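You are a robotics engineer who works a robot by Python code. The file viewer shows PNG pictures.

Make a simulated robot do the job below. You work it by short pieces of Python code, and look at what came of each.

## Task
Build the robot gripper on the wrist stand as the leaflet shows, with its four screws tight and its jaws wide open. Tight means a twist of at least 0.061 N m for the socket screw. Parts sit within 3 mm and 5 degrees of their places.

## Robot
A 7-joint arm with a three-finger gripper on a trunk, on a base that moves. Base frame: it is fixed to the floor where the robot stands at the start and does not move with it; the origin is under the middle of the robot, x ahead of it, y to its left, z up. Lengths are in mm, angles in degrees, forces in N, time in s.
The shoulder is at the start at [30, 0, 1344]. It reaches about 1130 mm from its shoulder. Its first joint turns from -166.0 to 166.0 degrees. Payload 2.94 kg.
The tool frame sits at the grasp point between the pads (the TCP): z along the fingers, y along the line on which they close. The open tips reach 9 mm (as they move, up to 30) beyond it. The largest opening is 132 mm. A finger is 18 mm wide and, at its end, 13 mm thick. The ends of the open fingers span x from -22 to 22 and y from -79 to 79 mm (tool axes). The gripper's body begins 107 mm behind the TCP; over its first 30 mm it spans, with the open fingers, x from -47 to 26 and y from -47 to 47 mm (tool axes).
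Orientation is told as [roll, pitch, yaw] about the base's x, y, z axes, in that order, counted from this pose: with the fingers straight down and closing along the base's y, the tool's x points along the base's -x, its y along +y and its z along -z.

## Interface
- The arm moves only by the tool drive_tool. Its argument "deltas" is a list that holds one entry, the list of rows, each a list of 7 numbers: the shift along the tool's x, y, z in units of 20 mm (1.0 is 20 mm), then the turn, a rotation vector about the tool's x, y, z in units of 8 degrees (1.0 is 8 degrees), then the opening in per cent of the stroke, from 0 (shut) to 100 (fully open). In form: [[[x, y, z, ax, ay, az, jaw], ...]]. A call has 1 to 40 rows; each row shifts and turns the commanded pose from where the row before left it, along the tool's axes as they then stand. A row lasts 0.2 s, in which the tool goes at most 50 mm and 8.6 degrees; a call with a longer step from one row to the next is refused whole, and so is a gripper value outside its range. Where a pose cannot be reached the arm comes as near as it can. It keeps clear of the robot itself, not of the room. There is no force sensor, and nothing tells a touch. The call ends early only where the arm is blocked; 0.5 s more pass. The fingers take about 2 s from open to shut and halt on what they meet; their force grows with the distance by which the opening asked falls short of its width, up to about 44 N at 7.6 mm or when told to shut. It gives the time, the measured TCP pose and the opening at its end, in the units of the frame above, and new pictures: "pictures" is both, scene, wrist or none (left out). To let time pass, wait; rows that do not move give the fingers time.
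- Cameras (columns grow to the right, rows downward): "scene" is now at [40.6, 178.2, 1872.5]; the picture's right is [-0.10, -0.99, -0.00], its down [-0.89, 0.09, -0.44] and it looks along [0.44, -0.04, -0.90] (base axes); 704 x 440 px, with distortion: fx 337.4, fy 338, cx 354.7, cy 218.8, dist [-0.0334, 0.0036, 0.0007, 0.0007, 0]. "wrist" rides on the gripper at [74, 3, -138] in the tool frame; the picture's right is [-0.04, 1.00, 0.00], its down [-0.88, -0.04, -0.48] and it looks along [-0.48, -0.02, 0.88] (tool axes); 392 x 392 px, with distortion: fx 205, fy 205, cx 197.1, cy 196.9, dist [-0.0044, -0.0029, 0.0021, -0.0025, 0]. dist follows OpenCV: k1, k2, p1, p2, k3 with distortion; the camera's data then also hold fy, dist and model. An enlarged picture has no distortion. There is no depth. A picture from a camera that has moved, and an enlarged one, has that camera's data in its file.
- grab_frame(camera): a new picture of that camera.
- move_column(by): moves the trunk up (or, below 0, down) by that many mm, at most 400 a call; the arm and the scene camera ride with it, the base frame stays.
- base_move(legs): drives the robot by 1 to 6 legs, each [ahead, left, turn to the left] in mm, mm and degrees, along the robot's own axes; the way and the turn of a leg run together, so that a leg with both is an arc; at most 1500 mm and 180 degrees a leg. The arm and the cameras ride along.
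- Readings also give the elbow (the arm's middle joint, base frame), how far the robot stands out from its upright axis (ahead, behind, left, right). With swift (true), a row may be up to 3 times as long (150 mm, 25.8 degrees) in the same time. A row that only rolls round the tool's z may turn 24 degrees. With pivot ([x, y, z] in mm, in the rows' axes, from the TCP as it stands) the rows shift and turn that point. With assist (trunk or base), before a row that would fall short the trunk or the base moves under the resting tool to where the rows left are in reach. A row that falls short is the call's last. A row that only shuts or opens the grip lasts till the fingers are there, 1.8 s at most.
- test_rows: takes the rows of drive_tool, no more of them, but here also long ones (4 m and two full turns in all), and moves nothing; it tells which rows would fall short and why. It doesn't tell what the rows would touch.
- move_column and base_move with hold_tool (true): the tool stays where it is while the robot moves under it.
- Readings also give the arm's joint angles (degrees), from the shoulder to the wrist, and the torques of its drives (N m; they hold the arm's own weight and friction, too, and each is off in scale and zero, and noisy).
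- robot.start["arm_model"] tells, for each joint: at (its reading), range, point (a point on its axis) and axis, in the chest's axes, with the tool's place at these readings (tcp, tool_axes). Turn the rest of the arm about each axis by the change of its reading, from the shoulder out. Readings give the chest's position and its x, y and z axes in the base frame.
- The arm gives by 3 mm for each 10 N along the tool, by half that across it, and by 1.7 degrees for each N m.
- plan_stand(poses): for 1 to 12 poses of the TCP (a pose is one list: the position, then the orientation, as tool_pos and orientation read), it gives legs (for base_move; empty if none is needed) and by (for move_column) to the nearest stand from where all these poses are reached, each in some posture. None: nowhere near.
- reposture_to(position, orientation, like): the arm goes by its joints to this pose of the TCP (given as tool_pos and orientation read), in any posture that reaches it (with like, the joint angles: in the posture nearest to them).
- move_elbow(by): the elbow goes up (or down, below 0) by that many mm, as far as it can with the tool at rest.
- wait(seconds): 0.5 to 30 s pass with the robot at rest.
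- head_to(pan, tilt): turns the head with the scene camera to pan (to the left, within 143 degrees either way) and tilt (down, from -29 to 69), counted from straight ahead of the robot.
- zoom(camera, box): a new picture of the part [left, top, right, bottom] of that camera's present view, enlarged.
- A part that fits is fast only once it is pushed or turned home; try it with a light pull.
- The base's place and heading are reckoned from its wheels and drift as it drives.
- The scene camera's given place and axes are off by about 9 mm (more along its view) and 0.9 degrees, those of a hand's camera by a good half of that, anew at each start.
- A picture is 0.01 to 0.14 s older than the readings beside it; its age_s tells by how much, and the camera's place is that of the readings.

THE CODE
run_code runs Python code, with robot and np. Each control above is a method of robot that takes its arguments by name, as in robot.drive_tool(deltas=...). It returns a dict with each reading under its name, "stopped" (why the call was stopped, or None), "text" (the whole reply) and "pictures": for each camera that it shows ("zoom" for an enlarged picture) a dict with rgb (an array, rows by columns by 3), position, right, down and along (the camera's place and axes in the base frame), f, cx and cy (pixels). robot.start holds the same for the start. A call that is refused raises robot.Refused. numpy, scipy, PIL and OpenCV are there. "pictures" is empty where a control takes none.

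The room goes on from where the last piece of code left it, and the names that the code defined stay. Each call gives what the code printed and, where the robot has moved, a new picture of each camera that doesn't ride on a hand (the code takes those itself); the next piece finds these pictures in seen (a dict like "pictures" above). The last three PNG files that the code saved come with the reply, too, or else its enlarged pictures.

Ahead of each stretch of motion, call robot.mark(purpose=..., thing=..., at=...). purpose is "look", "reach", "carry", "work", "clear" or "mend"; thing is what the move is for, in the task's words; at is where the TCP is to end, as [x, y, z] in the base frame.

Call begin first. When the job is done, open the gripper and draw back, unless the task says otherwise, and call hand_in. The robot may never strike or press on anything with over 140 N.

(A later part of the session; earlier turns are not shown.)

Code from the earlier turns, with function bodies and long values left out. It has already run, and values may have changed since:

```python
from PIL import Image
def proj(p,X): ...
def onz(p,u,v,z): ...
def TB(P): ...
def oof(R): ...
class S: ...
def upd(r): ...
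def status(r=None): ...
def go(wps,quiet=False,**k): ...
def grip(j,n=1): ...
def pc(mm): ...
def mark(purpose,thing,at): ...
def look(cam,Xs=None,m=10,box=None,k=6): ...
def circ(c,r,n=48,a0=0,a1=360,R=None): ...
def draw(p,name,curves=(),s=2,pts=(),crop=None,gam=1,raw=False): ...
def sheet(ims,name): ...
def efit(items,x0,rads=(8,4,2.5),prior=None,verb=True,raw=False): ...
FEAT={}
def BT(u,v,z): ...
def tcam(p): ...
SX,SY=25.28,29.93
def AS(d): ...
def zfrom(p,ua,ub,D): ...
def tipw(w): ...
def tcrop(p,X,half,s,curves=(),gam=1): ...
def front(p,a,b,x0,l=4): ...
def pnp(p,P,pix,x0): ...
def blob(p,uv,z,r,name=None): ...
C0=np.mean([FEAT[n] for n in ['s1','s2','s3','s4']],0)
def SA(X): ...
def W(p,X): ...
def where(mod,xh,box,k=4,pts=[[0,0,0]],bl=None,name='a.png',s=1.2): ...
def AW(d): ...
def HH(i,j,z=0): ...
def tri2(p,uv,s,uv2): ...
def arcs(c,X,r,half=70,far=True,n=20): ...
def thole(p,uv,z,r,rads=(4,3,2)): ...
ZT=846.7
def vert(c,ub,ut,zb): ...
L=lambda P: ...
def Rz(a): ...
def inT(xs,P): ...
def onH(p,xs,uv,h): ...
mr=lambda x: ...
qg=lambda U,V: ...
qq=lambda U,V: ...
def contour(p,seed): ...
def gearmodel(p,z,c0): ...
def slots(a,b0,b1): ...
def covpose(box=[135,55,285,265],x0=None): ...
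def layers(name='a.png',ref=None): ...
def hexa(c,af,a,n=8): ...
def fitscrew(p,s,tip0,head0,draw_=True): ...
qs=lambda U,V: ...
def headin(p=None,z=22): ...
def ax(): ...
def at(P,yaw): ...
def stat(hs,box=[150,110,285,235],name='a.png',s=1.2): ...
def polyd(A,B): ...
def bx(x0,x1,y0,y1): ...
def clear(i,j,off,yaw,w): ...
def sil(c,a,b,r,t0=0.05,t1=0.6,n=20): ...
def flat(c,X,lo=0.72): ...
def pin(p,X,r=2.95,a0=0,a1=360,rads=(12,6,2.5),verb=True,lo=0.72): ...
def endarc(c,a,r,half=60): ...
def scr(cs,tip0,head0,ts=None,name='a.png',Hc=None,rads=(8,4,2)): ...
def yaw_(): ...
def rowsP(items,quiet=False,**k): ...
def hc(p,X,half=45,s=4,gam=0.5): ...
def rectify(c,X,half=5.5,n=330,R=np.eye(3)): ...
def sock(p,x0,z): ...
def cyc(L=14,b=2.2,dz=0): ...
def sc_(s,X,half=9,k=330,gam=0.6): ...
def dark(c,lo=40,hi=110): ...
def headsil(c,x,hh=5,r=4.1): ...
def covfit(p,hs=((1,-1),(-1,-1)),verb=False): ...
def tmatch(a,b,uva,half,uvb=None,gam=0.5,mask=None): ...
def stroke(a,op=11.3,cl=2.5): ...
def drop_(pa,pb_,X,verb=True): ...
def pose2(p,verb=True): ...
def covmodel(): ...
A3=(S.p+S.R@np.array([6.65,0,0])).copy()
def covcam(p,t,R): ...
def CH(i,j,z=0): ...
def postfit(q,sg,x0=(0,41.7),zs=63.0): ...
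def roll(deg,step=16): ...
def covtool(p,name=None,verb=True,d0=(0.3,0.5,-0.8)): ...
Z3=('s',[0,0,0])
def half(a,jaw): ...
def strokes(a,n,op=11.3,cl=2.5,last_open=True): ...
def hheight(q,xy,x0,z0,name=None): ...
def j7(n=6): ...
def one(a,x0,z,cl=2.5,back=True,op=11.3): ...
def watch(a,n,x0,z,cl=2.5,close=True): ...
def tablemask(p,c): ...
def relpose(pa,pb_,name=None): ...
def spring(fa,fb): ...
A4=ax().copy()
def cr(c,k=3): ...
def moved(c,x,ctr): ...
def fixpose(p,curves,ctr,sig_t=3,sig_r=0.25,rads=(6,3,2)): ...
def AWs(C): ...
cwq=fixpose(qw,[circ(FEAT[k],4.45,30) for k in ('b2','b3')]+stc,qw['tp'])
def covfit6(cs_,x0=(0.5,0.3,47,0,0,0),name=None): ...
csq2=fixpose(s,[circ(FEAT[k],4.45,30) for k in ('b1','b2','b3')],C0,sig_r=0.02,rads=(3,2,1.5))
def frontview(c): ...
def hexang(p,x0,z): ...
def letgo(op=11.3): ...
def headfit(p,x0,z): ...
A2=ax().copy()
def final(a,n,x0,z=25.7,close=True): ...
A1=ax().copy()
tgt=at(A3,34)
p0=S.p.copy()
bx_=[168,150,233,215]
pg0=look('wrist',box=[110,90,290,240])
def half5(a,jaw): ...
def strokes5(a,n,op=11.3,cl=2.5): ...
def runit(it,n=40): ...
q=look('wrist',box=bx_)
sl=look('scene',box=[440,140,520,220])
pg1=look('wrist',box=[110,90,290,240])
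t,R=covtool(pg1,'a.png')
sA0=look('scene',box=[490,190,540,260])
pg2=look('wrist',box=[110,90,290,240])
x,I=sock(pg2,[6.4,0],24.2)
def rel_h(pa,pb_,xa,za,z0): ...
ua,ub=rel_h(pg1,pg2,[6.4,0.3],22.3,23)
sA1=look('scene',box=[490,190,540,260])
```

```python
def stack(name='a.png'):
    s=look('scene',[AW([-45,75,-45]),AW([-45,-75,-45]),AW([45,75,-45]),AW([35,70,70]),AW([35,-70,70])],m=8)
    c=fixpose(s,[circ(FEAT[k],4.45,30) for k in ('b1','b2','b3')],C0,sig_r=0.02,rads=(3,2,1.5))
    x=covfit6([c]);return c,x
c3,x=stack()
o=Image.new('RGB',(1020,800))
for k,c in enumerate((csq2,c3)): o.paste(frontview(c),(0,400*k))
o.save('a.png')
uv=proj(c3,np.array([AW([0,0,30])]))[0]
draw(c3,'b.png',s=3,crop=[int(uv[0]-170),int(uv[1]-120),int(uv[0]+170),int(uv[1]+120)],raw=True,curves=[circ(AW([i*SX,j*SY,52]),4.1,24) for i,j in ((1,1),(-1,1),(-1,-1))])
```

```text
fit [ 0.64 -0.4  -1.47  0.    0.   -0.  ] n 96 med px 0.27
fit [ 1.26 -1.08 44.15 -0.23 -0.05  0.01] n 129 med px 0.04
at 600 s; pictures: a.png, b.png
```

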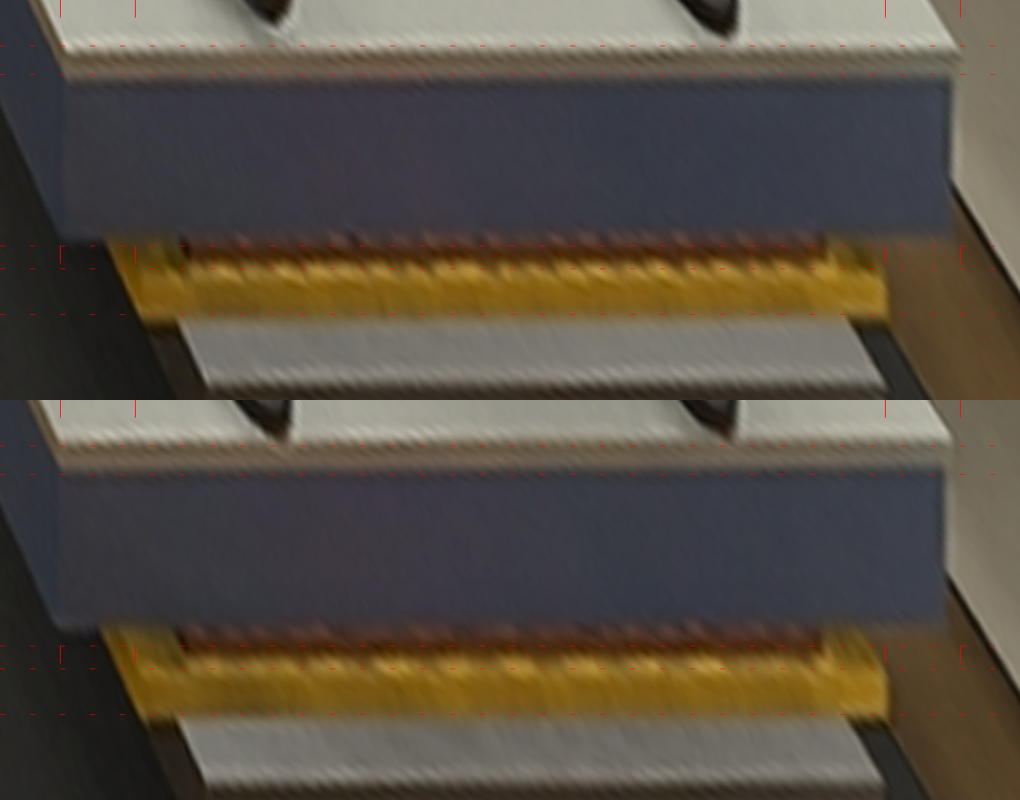

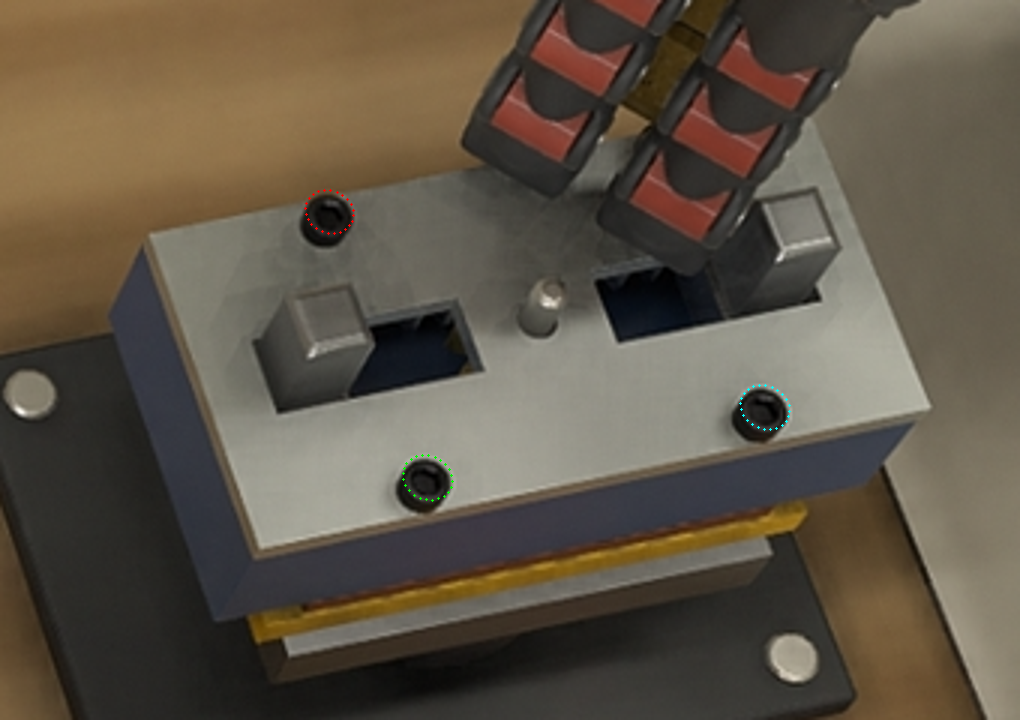

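```python
rowsP([('s',[-0.15,-0.2,0.1],2.5),Z3,Z3],quiet=True)
runit(strokes5(58,16))
pg3=look('wrist',box=[110,90,290,240]);x,I=sock(pg3,[6.4,0],25.6);print(x,hexang(pg3,[6.4,0],25.6))
ua,ub=rel_h(pg1,pg3,[6.4,0.3],22.3,23)
print('head',(ub-ua).round(2),'FR',(tmatch(pg1,pg3,[806,262],30)-[806,262]).round(2),'corner',(tmatch(pg1,pg3,[384,415],20)-[384,415]).round(2),'bolt',(tmatch(pg1,pg3,[392,320],20)-[392,320]).round(2))
draw(pg3,'a.png',s=1)
```

```text
t 635.3 pos [ 475.1 -179.5  976.5] d [ 0.41  1.02 -0.7 ] ori [0.3, 0.1, 50.1] cmd [ 0.  0. 50.] w 11.0 stop None 
  J [22.1, 19.6, 44.2, 96.0, 0.1, 20.2, -72.4] T [-0.69, -23.13, -19.51, -6.58, 0.1, -0.03, 0.1]
[6.35 0.35] 46
head [-1.33 -9.78] FR [-0.39  1.49] corner [-3.8   4.72] bolt [-2.21 -0.05]
at 635 s; pictures: scene, a.png
```

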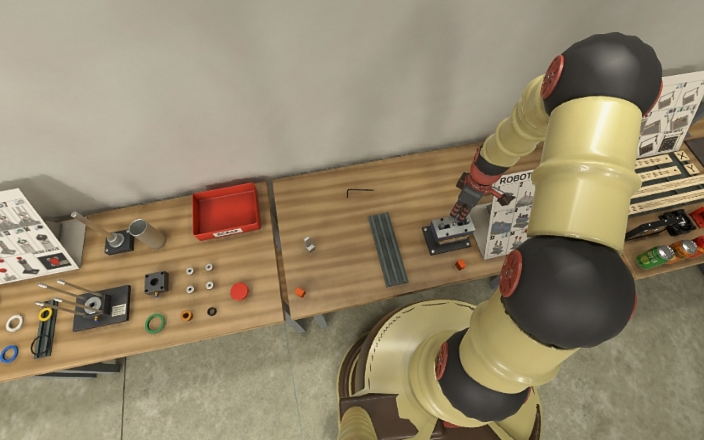

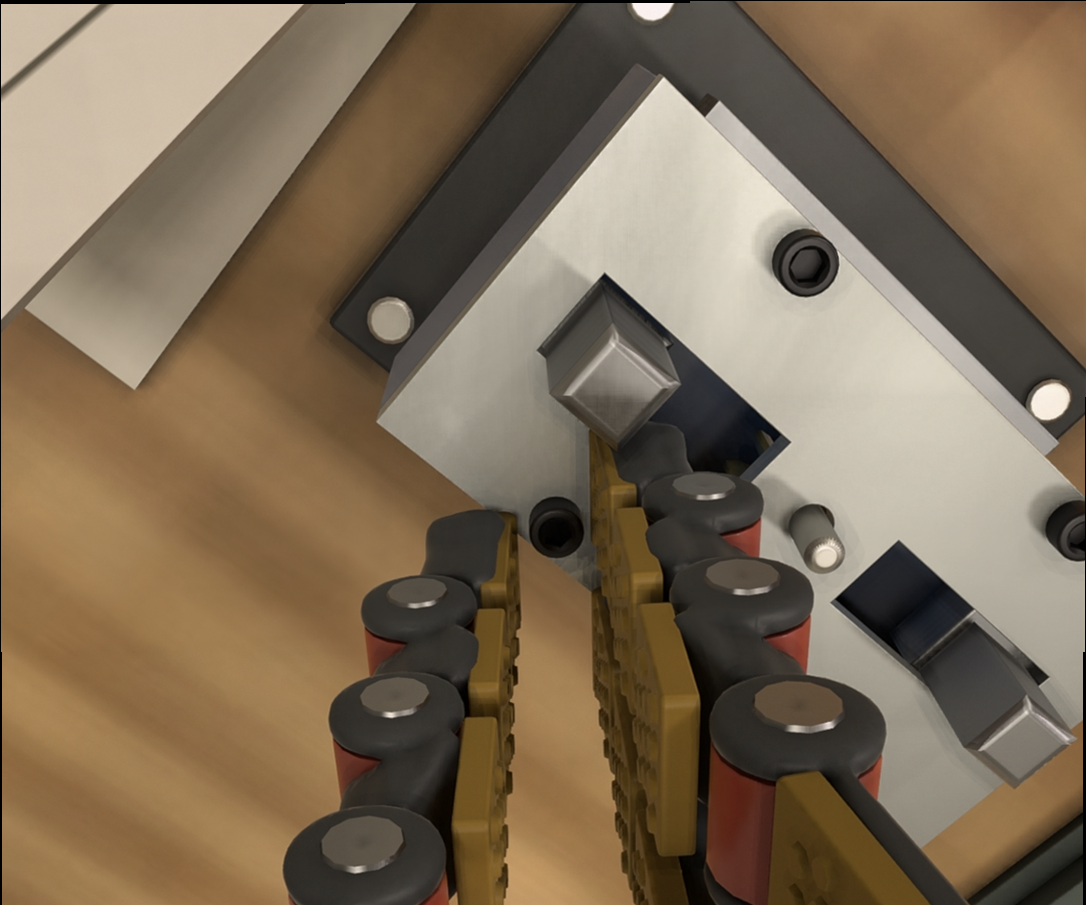

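```python
allims=[]
for k in range(4):
    ims,h,slip=final(58,2 if k<1 else 3,[6.35,0]);allims+=ims[-2:]
    if slip or k==3: break
    rowsP([('j',11.3)]+roll(-58),quiet=True)
sheet([i.resize((220,220)) for i in allims],'a.png')
```

```text
start hex 45 [ 6.9 -0. ] w 7.4 J7 0.05
hex 49 [6.9 0. ] w 7.4 yaw 21.0 T [0.15, -25.05, -19.58, -5.85, 0.01, 0.09, 0.02]
hex 51 [6.9 0. ] w 7.4 yaw -8.0 T [-0.09, -24.57, -19.02, -5.33, 0.01, 0.39, 0.0]
start hex 50 [ 5.5 -0. ] w 7.5 J7 0.03
hex 50 [ 5.5 -0. ] w 7.5 yaw 30.7 T [-1.07, -25.44, -21.37, -8.15, -0.04, -0.73, 0.09]
hex 50 [ 5.5 -0. ] w 7.5 yaw 11.3 T [-1.47, -25.32, -22.09, -8.86, 0.21, -0.81, 0.05]
hex 52 [ 5.5 -0. ] w 7.5 yaw -8.0 T [-2.16, -26.2, -22.22, -8.79, 0.27, -0.94, -0.02]
start hex 49 [ 6.1 -0. ] w 7.6 J7 0.09
hex 49 [ 6.1 -0. ] w 7.6 yaw 30.7 T [-0.84, -24.24, -20.61, -7.73, 0.32, -0.85, 0.09]
hex 49 [6.1 0. ] w 7.6 yaw 11.3 T [-1.23, -25.62, -20.9, -7.58, 0.11, -0.59, 0.06]
hex 31 [ 6.5 -0. ] w 7.9 yaw -8.0 T [-0.06, -23.47, -19.55, -6.77, -0.02, -0.38, 0.02]
slip
at 649 s; pictures: scene, a.png
```

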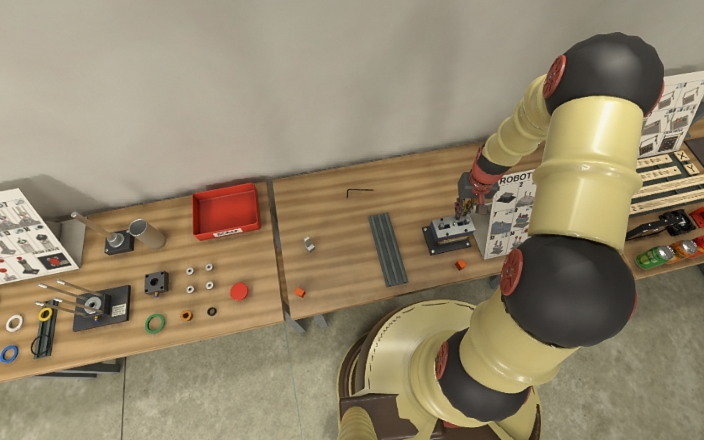

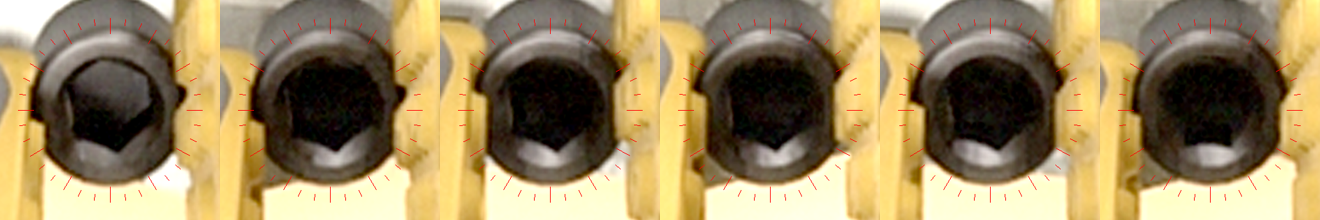

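```python
rowsP([('j',11.3)]+roll(-30),quiet=True)
ims,h,slip=final(16,2,[6.35,0])
mark('clear','screw',S.p+[0,0,28])
x=letgo()
sheet(ims,'a.png')
```

```text
start hex 4 [6.3 0. ] w 7.0 J7 -0.03
hex 55 [ 6.6 -0. ] w 7.0 yaw 14.0 T [0.08, -25.52, -20.3, -6.66, -0.14, -0.33, 0.09]
hex 55 [6.7 0. ] w 7.0 yaw 6.0 T [0.35, -24.65, -20.52, -6.95, -0.37, -0.08, 0.23]
[0.35, -24.65, -20.52, -6.95, -0.37, -0.08, 0.23] [-0.73, -24.84, -19.64, -6.26, -0.04, -0.12, 0.07]
n 116 shift [ 0.24 -0.56  0.31] rot [-0.34  0.12 -0.99] med 0.22 -> twist held 0.584 N m
side force on hand (tool) [1.2 3.9] -> about screw axis 0.609
at 654 s; pictures: scene, a.png
```

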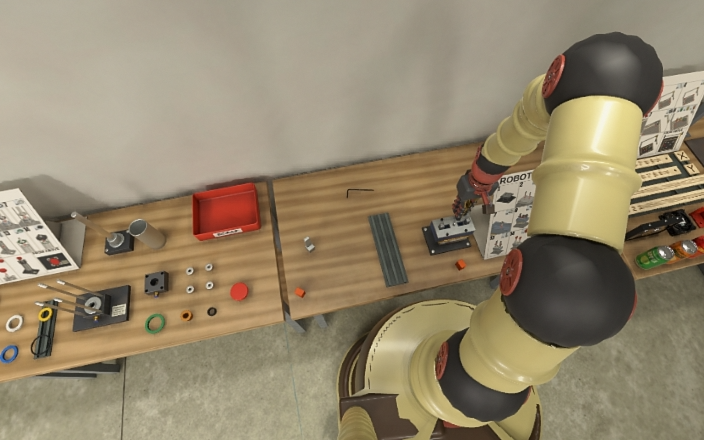

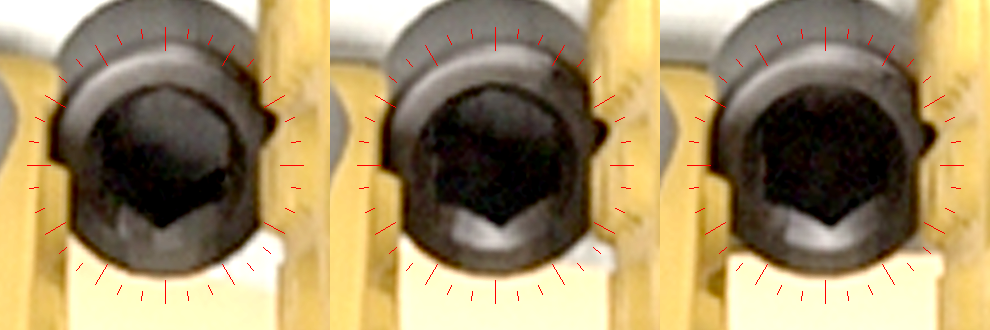

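```python
for l in S.log[-5:]: print(round(oof(l[1])[2],1),l[3]['orientation'],l[3]['joint angles'],l[3]['joint torques'],l[3]['gripper_width'])
q=look('wrist',box=bx_);x,I=sock(q,[6.4,0],25.7);print(x,hexang(q,[6.4,0],25.7));I.save('a.png')
```

```text
22.0 [0.0, 0.1, 21.9] [22.4, 20.0, 43.8, 95.8, 0.1, 20.2, -44.4] [-0.57, -23.86, -19.27, -6.82, -0.03, -0.36, 0.09] 11.5
22.0 [0.2, 0.0, 21.9] [22.4, 20.0, 43.8, 95.8, 0.4, 20.3, -44.6] [0.0, -25.53, -20.53, -7.23, -0.16, -0.33, -0.03] 7.0
14.0 [0.2, -0.1, 14.2] [22.6, 20.0, 43.8, 95.8, 1.1, 20.3, -37.8] [0.08, -25.52, -20.3, -6.66, -0.14, -0.33, 0.09] 7.0
6.0 [0.3, 0.0, 6.4] [22.7, 20.1, 43.7, 95.7, 0.9, 20.3, -30.0] [0.35, -24.65, -20.52, -6.95, -0.37, -0.08, 0.23] 7.0
6.0 [-0.2, 0.2, 5.8] [22.4, 20.0, 43.7, 95.7, -0.6, 20.3, -27.6] [-0.73, -24.84, -19.64, -6.26, -0.04, -0.12, 0.07] 11.2
[7.  0.6] 55
at 654 s; pictures: a.png
```

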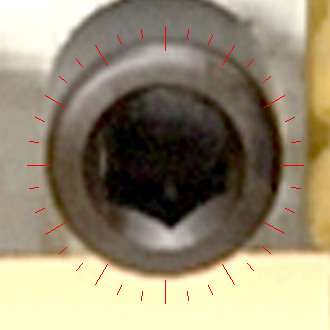

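```python
mark('work','screw',at(ax(),-8))
rowsP([('s',[0.3,0.3,0]),('r',-5)],quiet=True)
ims,h,slip=final(19,2,[6.5,0])
sheet(ims,'a.png')
```

```text
start hex 59 [ 6.1 -0. ] w 7.1 J7 0.0
hex 53 [ 6.1 -0. ] w 7.1 yaw 1.5 T [-0.41, -24.3, -20.08, -6.92, 0.24, -0.02, 0.16]
hex 50 [ 6.2 -0. ] w 7.4 yaw -8.0 T [-1.14, -24.42, -19.44, -6.46, 0.41, -0.35, 0.14]
slip
at 657 s; pictures: scene, a.png
```

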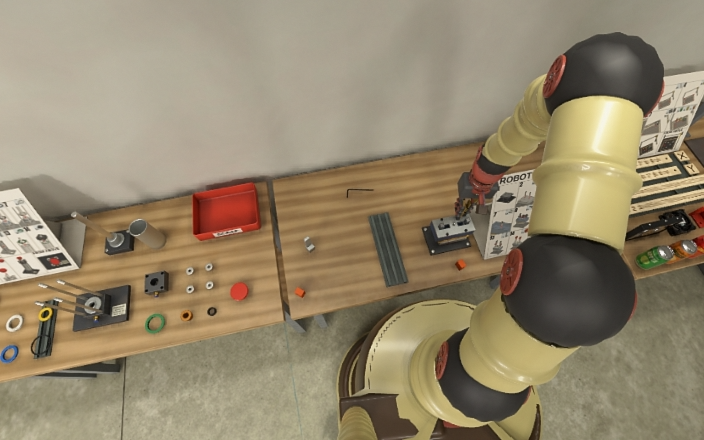

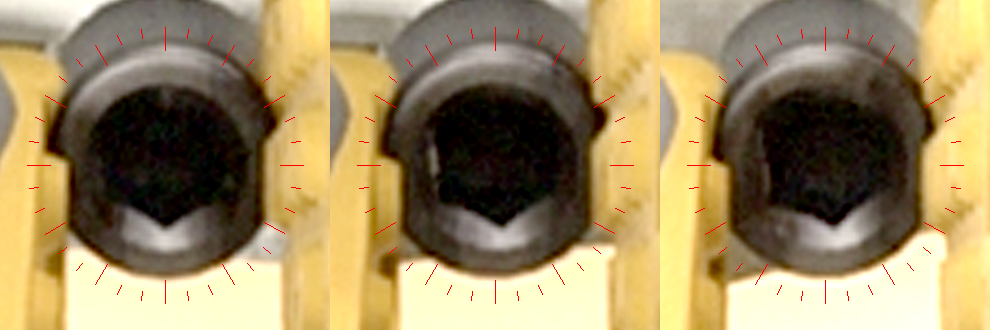

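```python
r=robot.wait(seconds=0.8);upd(r);print(r['joint torques'],r['joint angles'],r['orientation'])
q=look('wrist',box=bx_);x,I=sock(q,[6.4,0],25.7);print(x,hexang(q,[6.4,0],25.7))
mark('clear','screw',S.p+[0,0,28])
x=letgo();print(S.r['joint angles'],S.r['orientation'])
sc_all=look('scene',box=[280,130,600,310]);draw(sc_all,'a.png',s=0.8)
```

```text
[-1.49, -23.59, -19.12, -6.19, 0.23, -0.25, 0.07] [22.6, 20.1, 43.7, 95.7, -0.2, 20.4, -14.5] [-0.1, 0.1, -7.9]
[ 6.25 -0.05] 51
[-1.49, -23.59, -19.12, -6.19, 0.23, -0.25, 0.07] [0.02, -24.33, -19.54, -6.41, -0.03, -0.28, 0.02]
n 279 shift [ 0.12  0.55 -0.22] rot [ 0.04 -0.31  0.05] med 0.08 -> twist held -0.029 N m
side force on hand (tool) [ 0.3 -3.7] -> about screw axis -0.053
[22.7, 19.9, 43.9, 95.8, 0.4, 20.0, -15.2] [0.0, -0.1, -7.8]
at 658 s; pictures: scene, a.png
```

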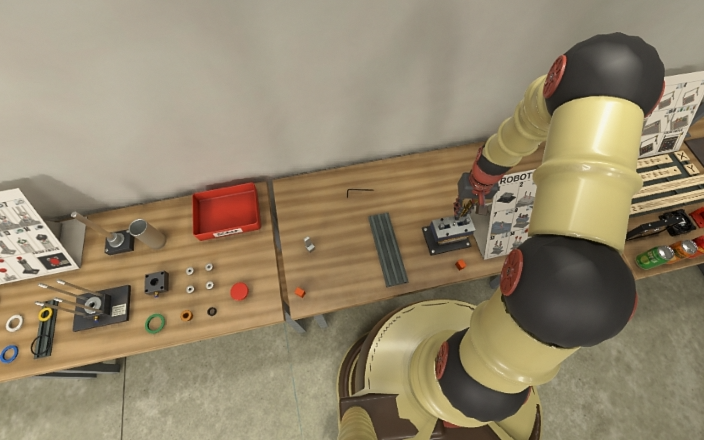

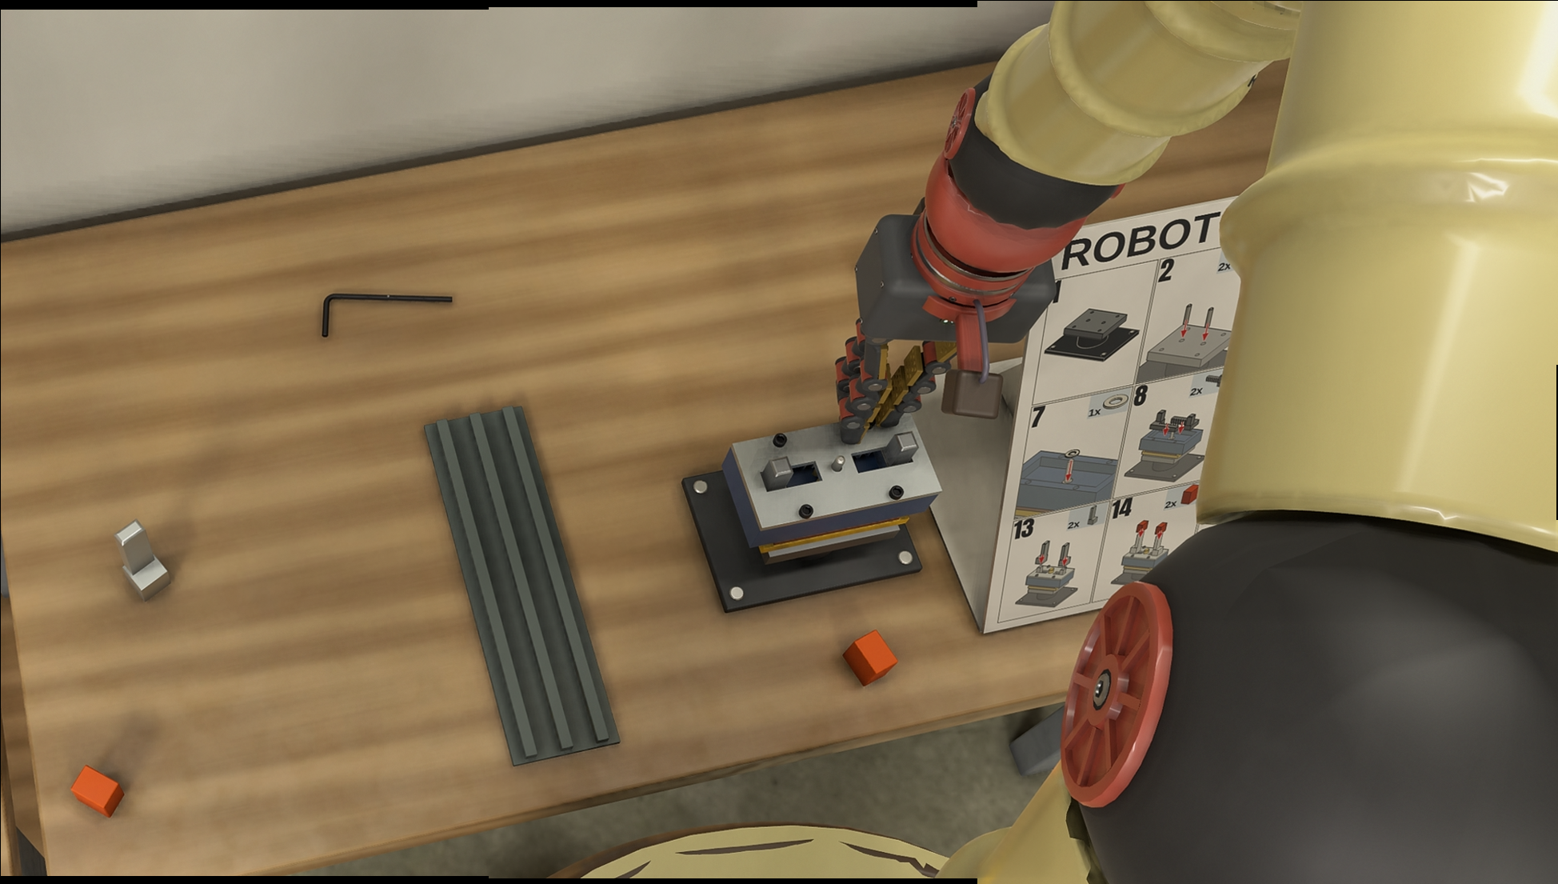

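```python
capg=BT(605,-325,853)
pw=look('wrist',[capg],m=40);ps=look('scene',[capg],m=40)
sheet([draw(pw,None,[circ(capg,7,16)],s=1.5),draw(ps,None,[circ(capg,7,16)],s=1.5)],'a.png')
lf=look('scene',box=[485,225,535,262])
draw(lf,'b.png',s=2)
```

```text
at 658 s; pictures: a.png, b.png
```

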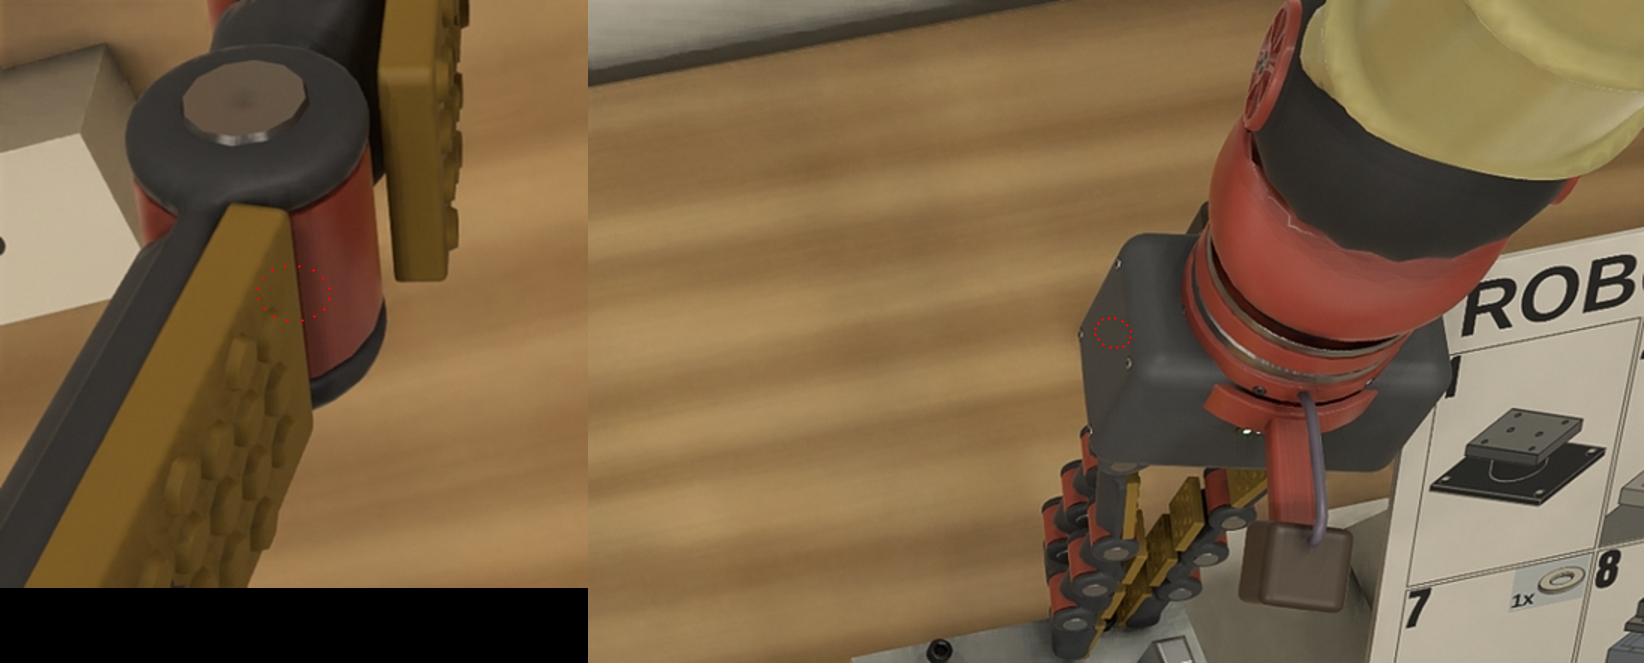

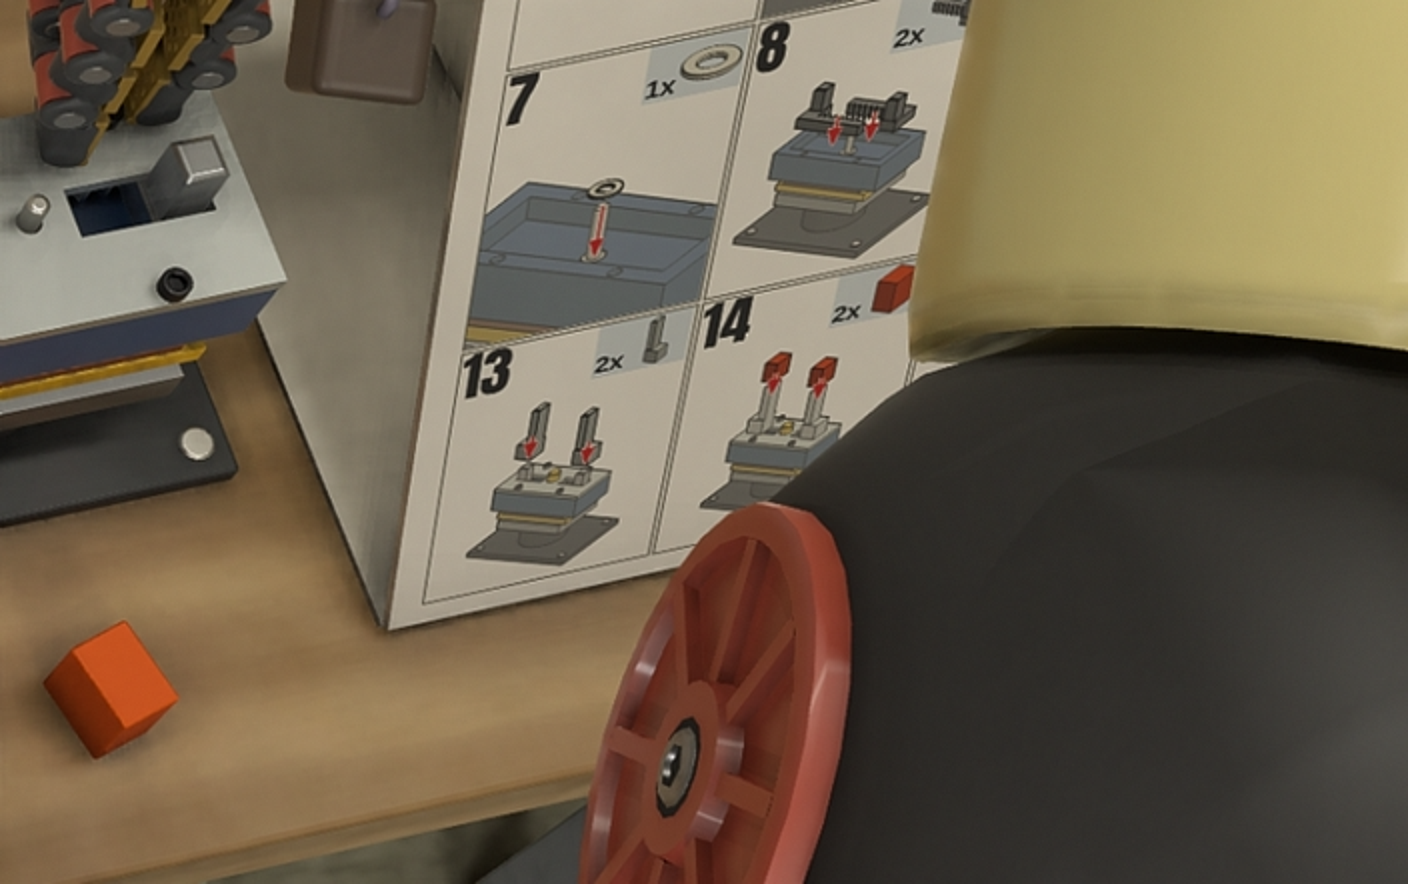

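```python
cp=onz(cwq,335,962,856);print(cp,TB(cp))
p0=S.p.copy()
hv=np.r_[cp[:2],ZT+31+35]
mark('reach','cap',hv-[0,0,35])
go([(p0+[0,0,26],None,None,16),(p0+[0,0,62]+BT(10,12,0),None,pc(32)),(BT(570,-232,1030),-72,None),(BT(TB(cp)[0],TB(cp)[1],975),-83.6,None),(hv,None,None,25)],v=45)
p=look('wrist',[cp],m=30);s=look('scene',[cp],m=30)
sheet([draw(p,None,[circ(np.r_[cp[:2],ZT+12],7,16)],s=1.5),draw(s,None,[circ(np.r_[cp[:2],ZT+12],7,16)],s=1.5)],'a.png')
```

```text
[ 638.24 -251.34  856.  ] [ 606.16 -321.07  856.  ]
t 662.3 pos [ 637.  -250.5  912.1] d [-1.24  0.84 -0.6 ] ori [-0.1, 0.0, -83.5] cmd [  0.    0.  -83.6] w 32.0 stop None 
  J [22.5, 45.8, 33.2, 67.4, 0.0, 33.3, 61.1] T [-1.27, -33.37, -22.89, -9.41, -0.05, -0.2, 0.08]
at 662 s; pictures: scene, a.png
```

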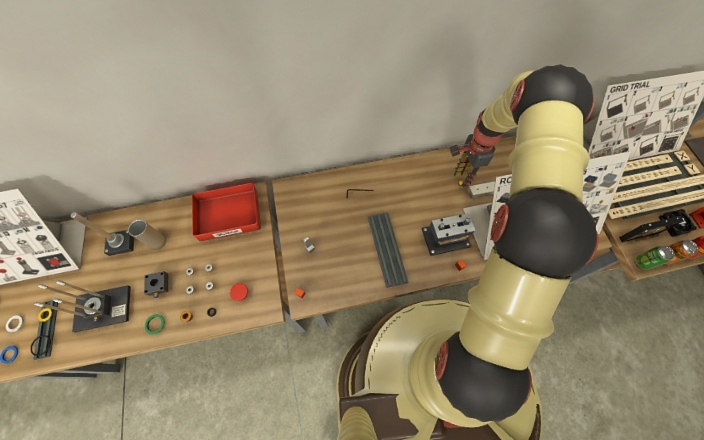

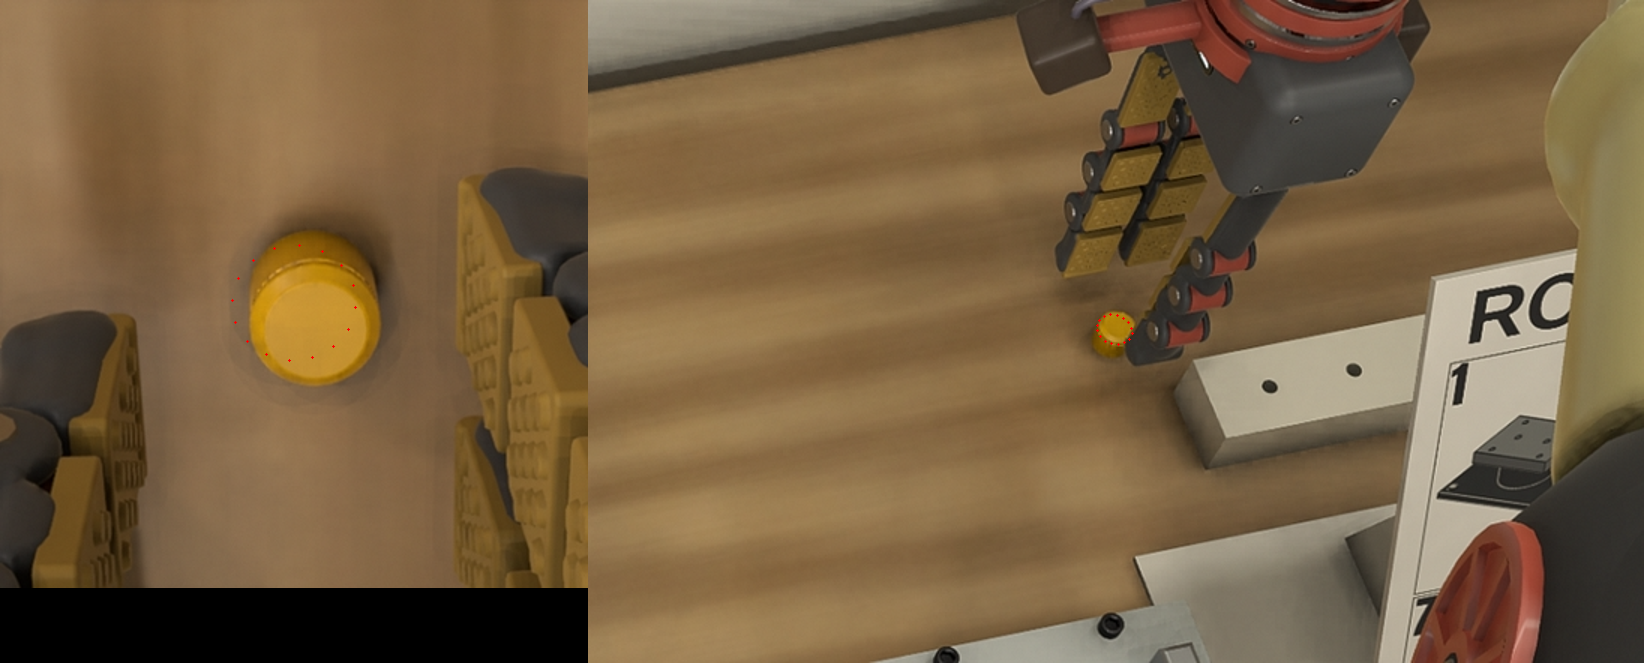

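```python
c=tcam(p);zt=S.p[2]-0.7-ZT
def capm(x): return [circ([x[0],x[1],zt-0.3],x[2],24,-75,75),circ([x[0],x[1],zt-x[3]],x[2],24,105,255),circ([x[0],x[1],zt-x[4]],x[5],36)]
xcap=efit([(c,capm)],[-1,1.5,7.5,11,13,5.9],(10,5,2),raw=True,prior=lambda x:np.array([(x[4]-x[3]-1.5)*2]))
draw(c,'a.png',capm(xcap),s=2,raw=True)
sF1=look('scene',box=[285,225,335,310]);sF2=look('scene',box=[520,95,620,170]);sP2=look('scene',box=[440,245,480,285])
sheet([draw(sF1,None,s=1.2),draw(sF2,None,s=1.2)],'b.png')
```

```text
fit [-2.86  2.35  7.16 10.42 10.85  6.98] n 67 med px 0.28
at 662 s; pictures: a.png, b.png
```

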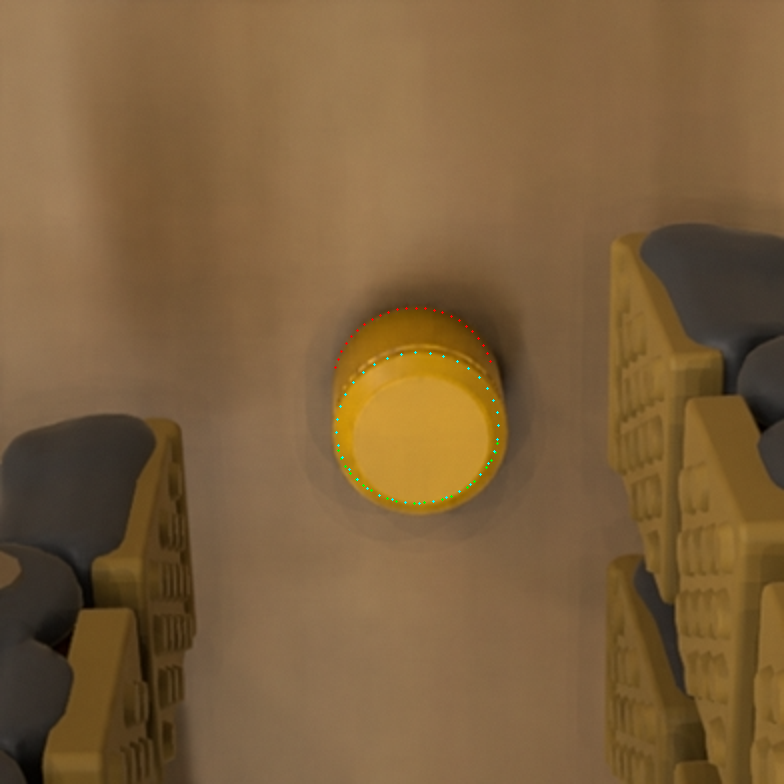

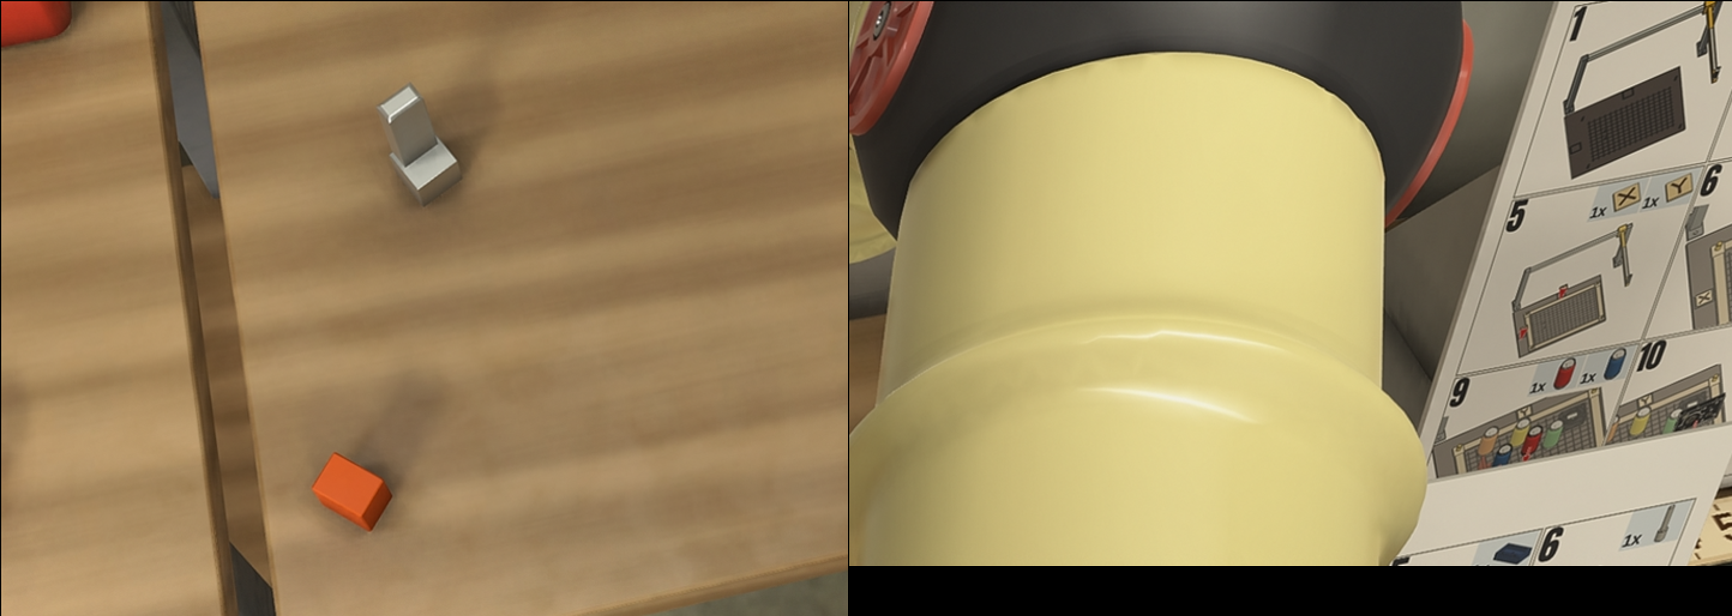

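```python
gcap=S.p+S.R@np.array([-3.1,2.5,zt-33.0])
go([(gcap+[0,0,12],None,pc(25),10),(gcap,None,None,5)],quiet=True,blend=5)
grip(pc(6))
p=look('wrist',box=[168,150,233,215]);c=tcam(p)
def capg_(x): return [circ([x[0],x[1],33-12.7],x[2],36)]
xg_=efit([(c,capg_)],[0,0,5.9],(8,4,2),raw=True)
draw(c,'a.png',capg_(xg_),s=2,raw=True)
```

```text
t 665.4 pos [ 640.9 -254.3  879.2] d [-0.17 -0.16 -1.2 ] ori [0.2, 0.1, -83.5] cmd [  0.    0.  -83.6] w 14.1 stop None 
  J [22.7, 49.8, 33.1, 64.7, 0.4, 31.9, 60.6] T [-1.0, -34.07, -22.94, -9.18, -0.02, -0.1, 0.05]
fit [0.28 0.37 5.86] n 34 med px 0.26
at 665 s; pictures: scene, a.png
```

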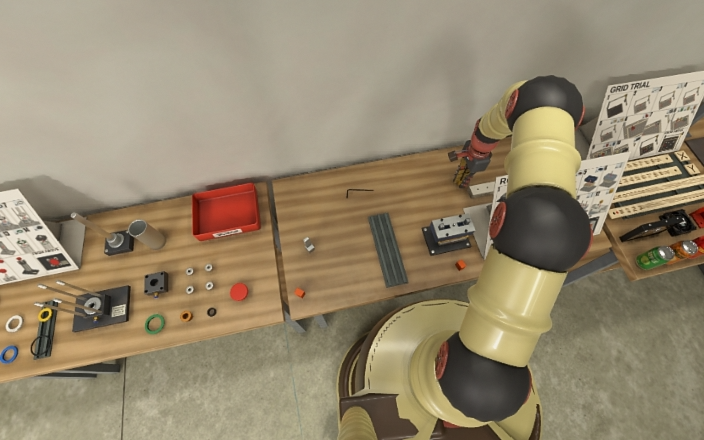

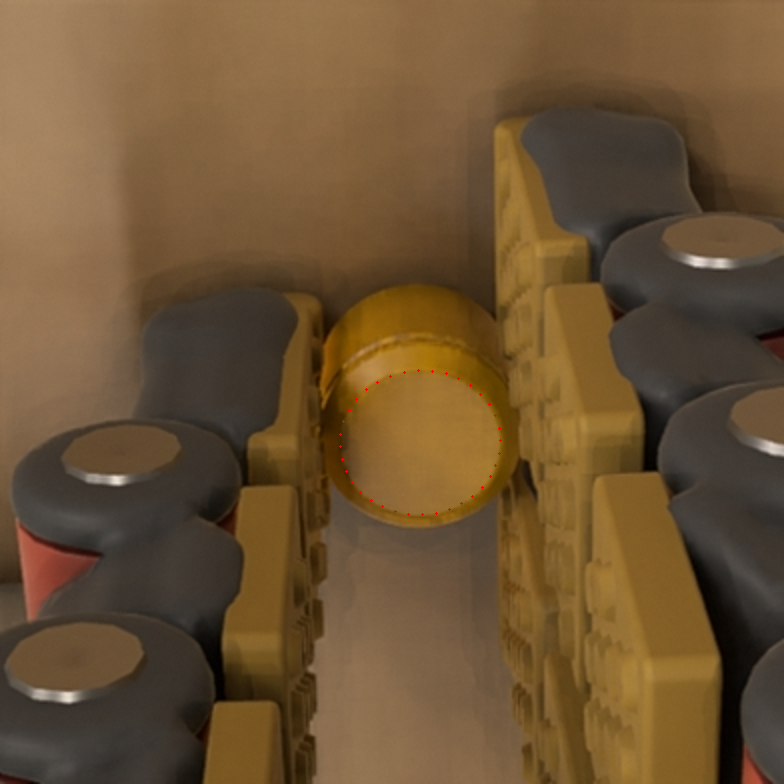

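```python
Ac=(A1+A2+A3+A4)/4;print(SA(Ac))
hv=np.r_[Ac[:2],1019.0]+AS([0.3,-0.2,0]);p0=S.p.copy()
mark('carry','cap',np.r_[hv[:2],979.5])
go([(p0+[0,0,40],None,None,20),(BT(600,-300,1010),None,None),(BT(545,-218,1034),None,None),(hv+[0,0,12],-83.2,None),(hv,None,None,10)],v=45,blend=30)
p=look('wrist',box=[125,80,280,230]);c=tcam(p)
OFF=np.zeros(3)
t,R=covtool(p,'b.png')
xg2=efit([(c,capg_)],[0.2,0.35,5.86],(6,3,2),raw=True)
zc=t[2]
def axm(x): return [circ([x[0],x[1],zc-10.3],x[2],30)]
uv=proj(c,np.array([[0,0,zc-10]]))[0]
draw(c,'a.png',[circ([0,0,zc-10.3],3,20),circ(t,3.37,20)],s=5,raw=True,crop=[int(uv[0]-80),int(uv[1]-70),int(uv[0]+80),int(uv[1]+110)])
print(t,uv,int(uv[0]-80),int(uv[1]-70))
```

```text
[ 0.62 -1.28 78.32]
t 668.2 pos [ 441.5 -157.2 1018.2] d [-0.39  1.91 -0.8 ] ori [0.1, -0.3, -83.1] cmd [  0.    0.  -83.2] w 14.1 stop None 
  J [21.0, 10.9, 44.7, 103.8, -0.3, 20.3, 62.5] T [-0.34, -21.28, -18.99, -6.5, 0.07, -0.16, 0.01]
cover z at screw 71.41 TCP in cover [-0.06  0.22 71.41] rot [-0.04 -0.18 -0.43] n 72
fit [0.22 0.37 5.85] n 36 med px 0.21
[-0.45  0.1  71.41] [459.2  546.19] 379 476
at 668 s; pictures: scene, b.png, a.png
```

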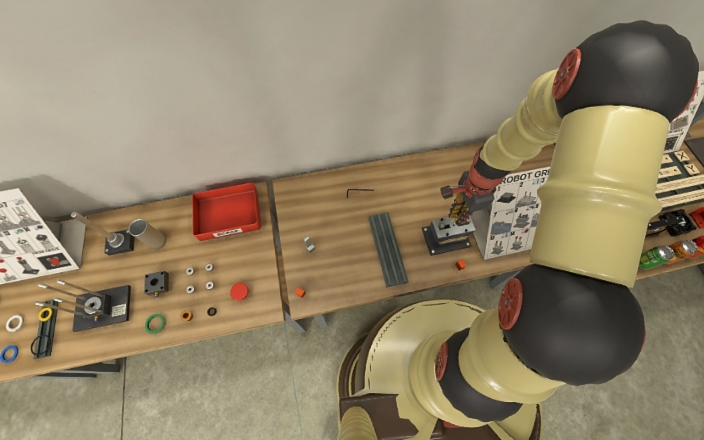

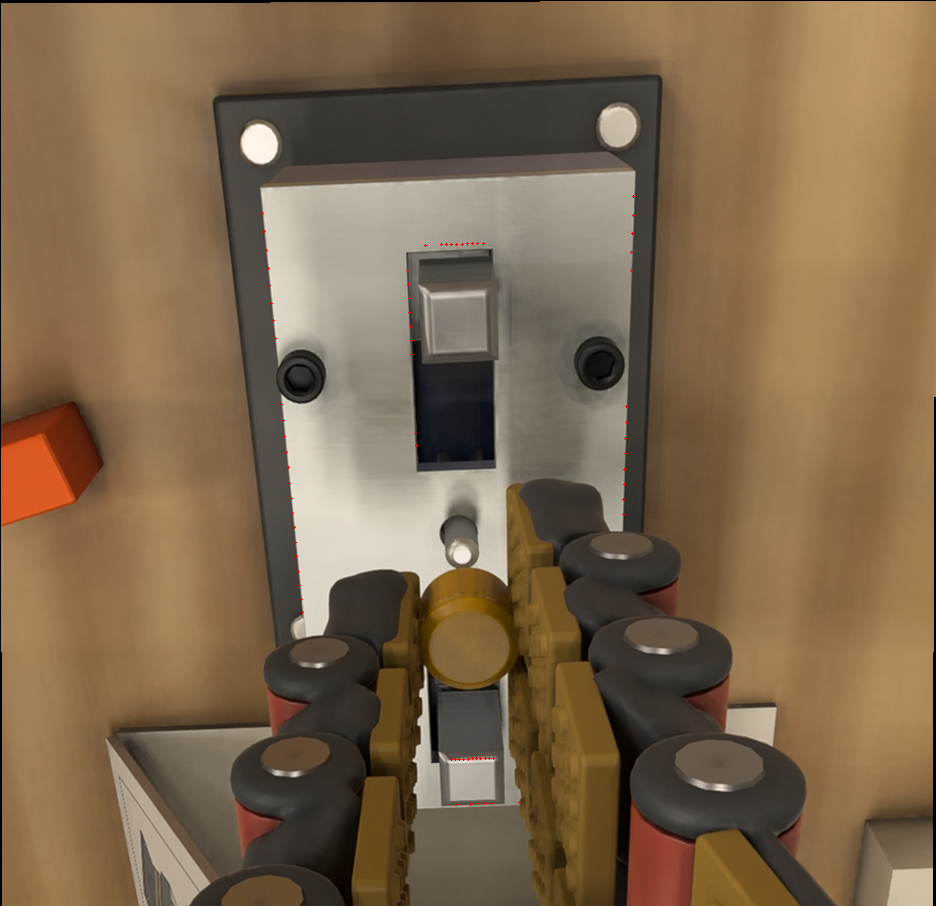

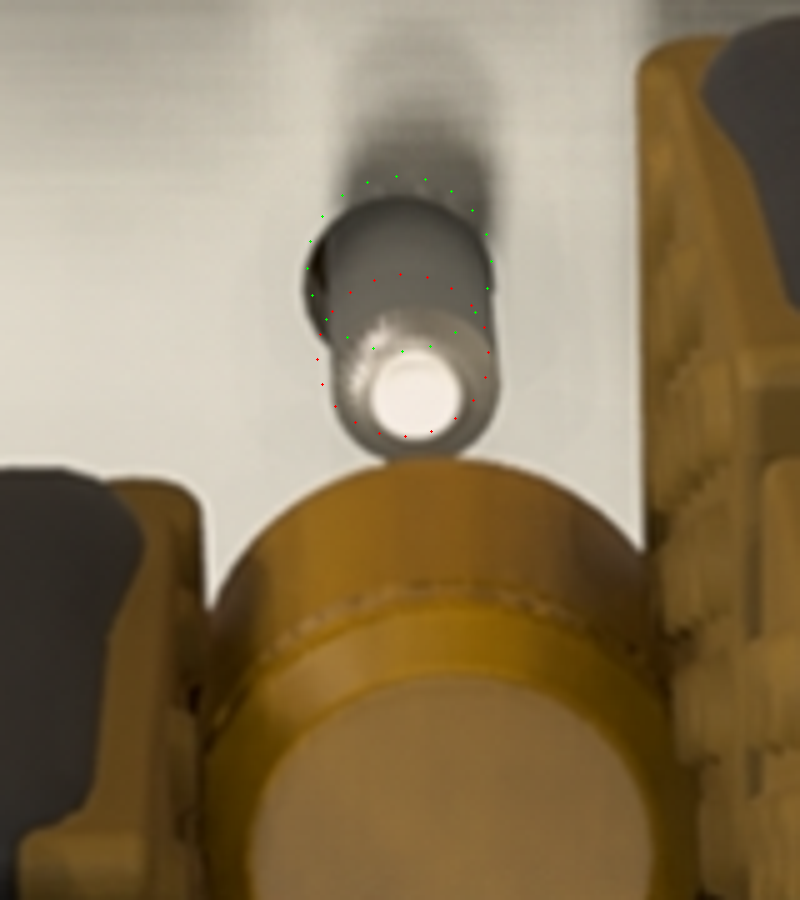

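```python
def tz_(c,uv,z):
    e=c['along']+c['right']*(uv[0]-c['cx'])/c['f']+c['down']*(uv[1]-c['cy'])/c['f'];return c['position']+e*(z-c['position'][2])/e[2]
def circfit(c,uv,z,r,rads=(4,2.5,1.5),a=(0,360)):
    X=tz_(c,uv,z);x=efit([(c,lambda x:[circ([x[0],x[1],z],x[2],40,*a)])],[X[0],X[1],r],rads,raw=True,verb=False);return x
zb=1018.3-(C0[2]-42.4)
b1=circfit(c,(260,143),zb,4.3);b2=circfit(c,(618,127),zb,4.3);dd=np.linalg.norm(b1[:2]-b2[:2]);zb2=-138+(zb+138)*80/dd;print(b1,b2,dd,'bolt z',zb,zb2)
za=zb2-42.4-57.2
xa_=circfit(c,(462,554.6),za,1.6);print('axle tip in tool',xa_,za)
xa2=circfit(c,(462,553),za+1.3,2.95,a=(100,260));print(xa2)
s=look('scene',[AW([0,0,55])],m=30);draw(s,'a.png',s=2)
```

```text
[ 58.96 -40.61   4.1 ] [59.13 39.76  4.08] 80.37102407635767 bolt z 161.77105683921525 160.38719641488046
axle tip in tool [-1.36  0.37  1.6 ] 60.787196414880455
[-1.39  0.4   3.03]
at 668 s; pictures: a.png
```

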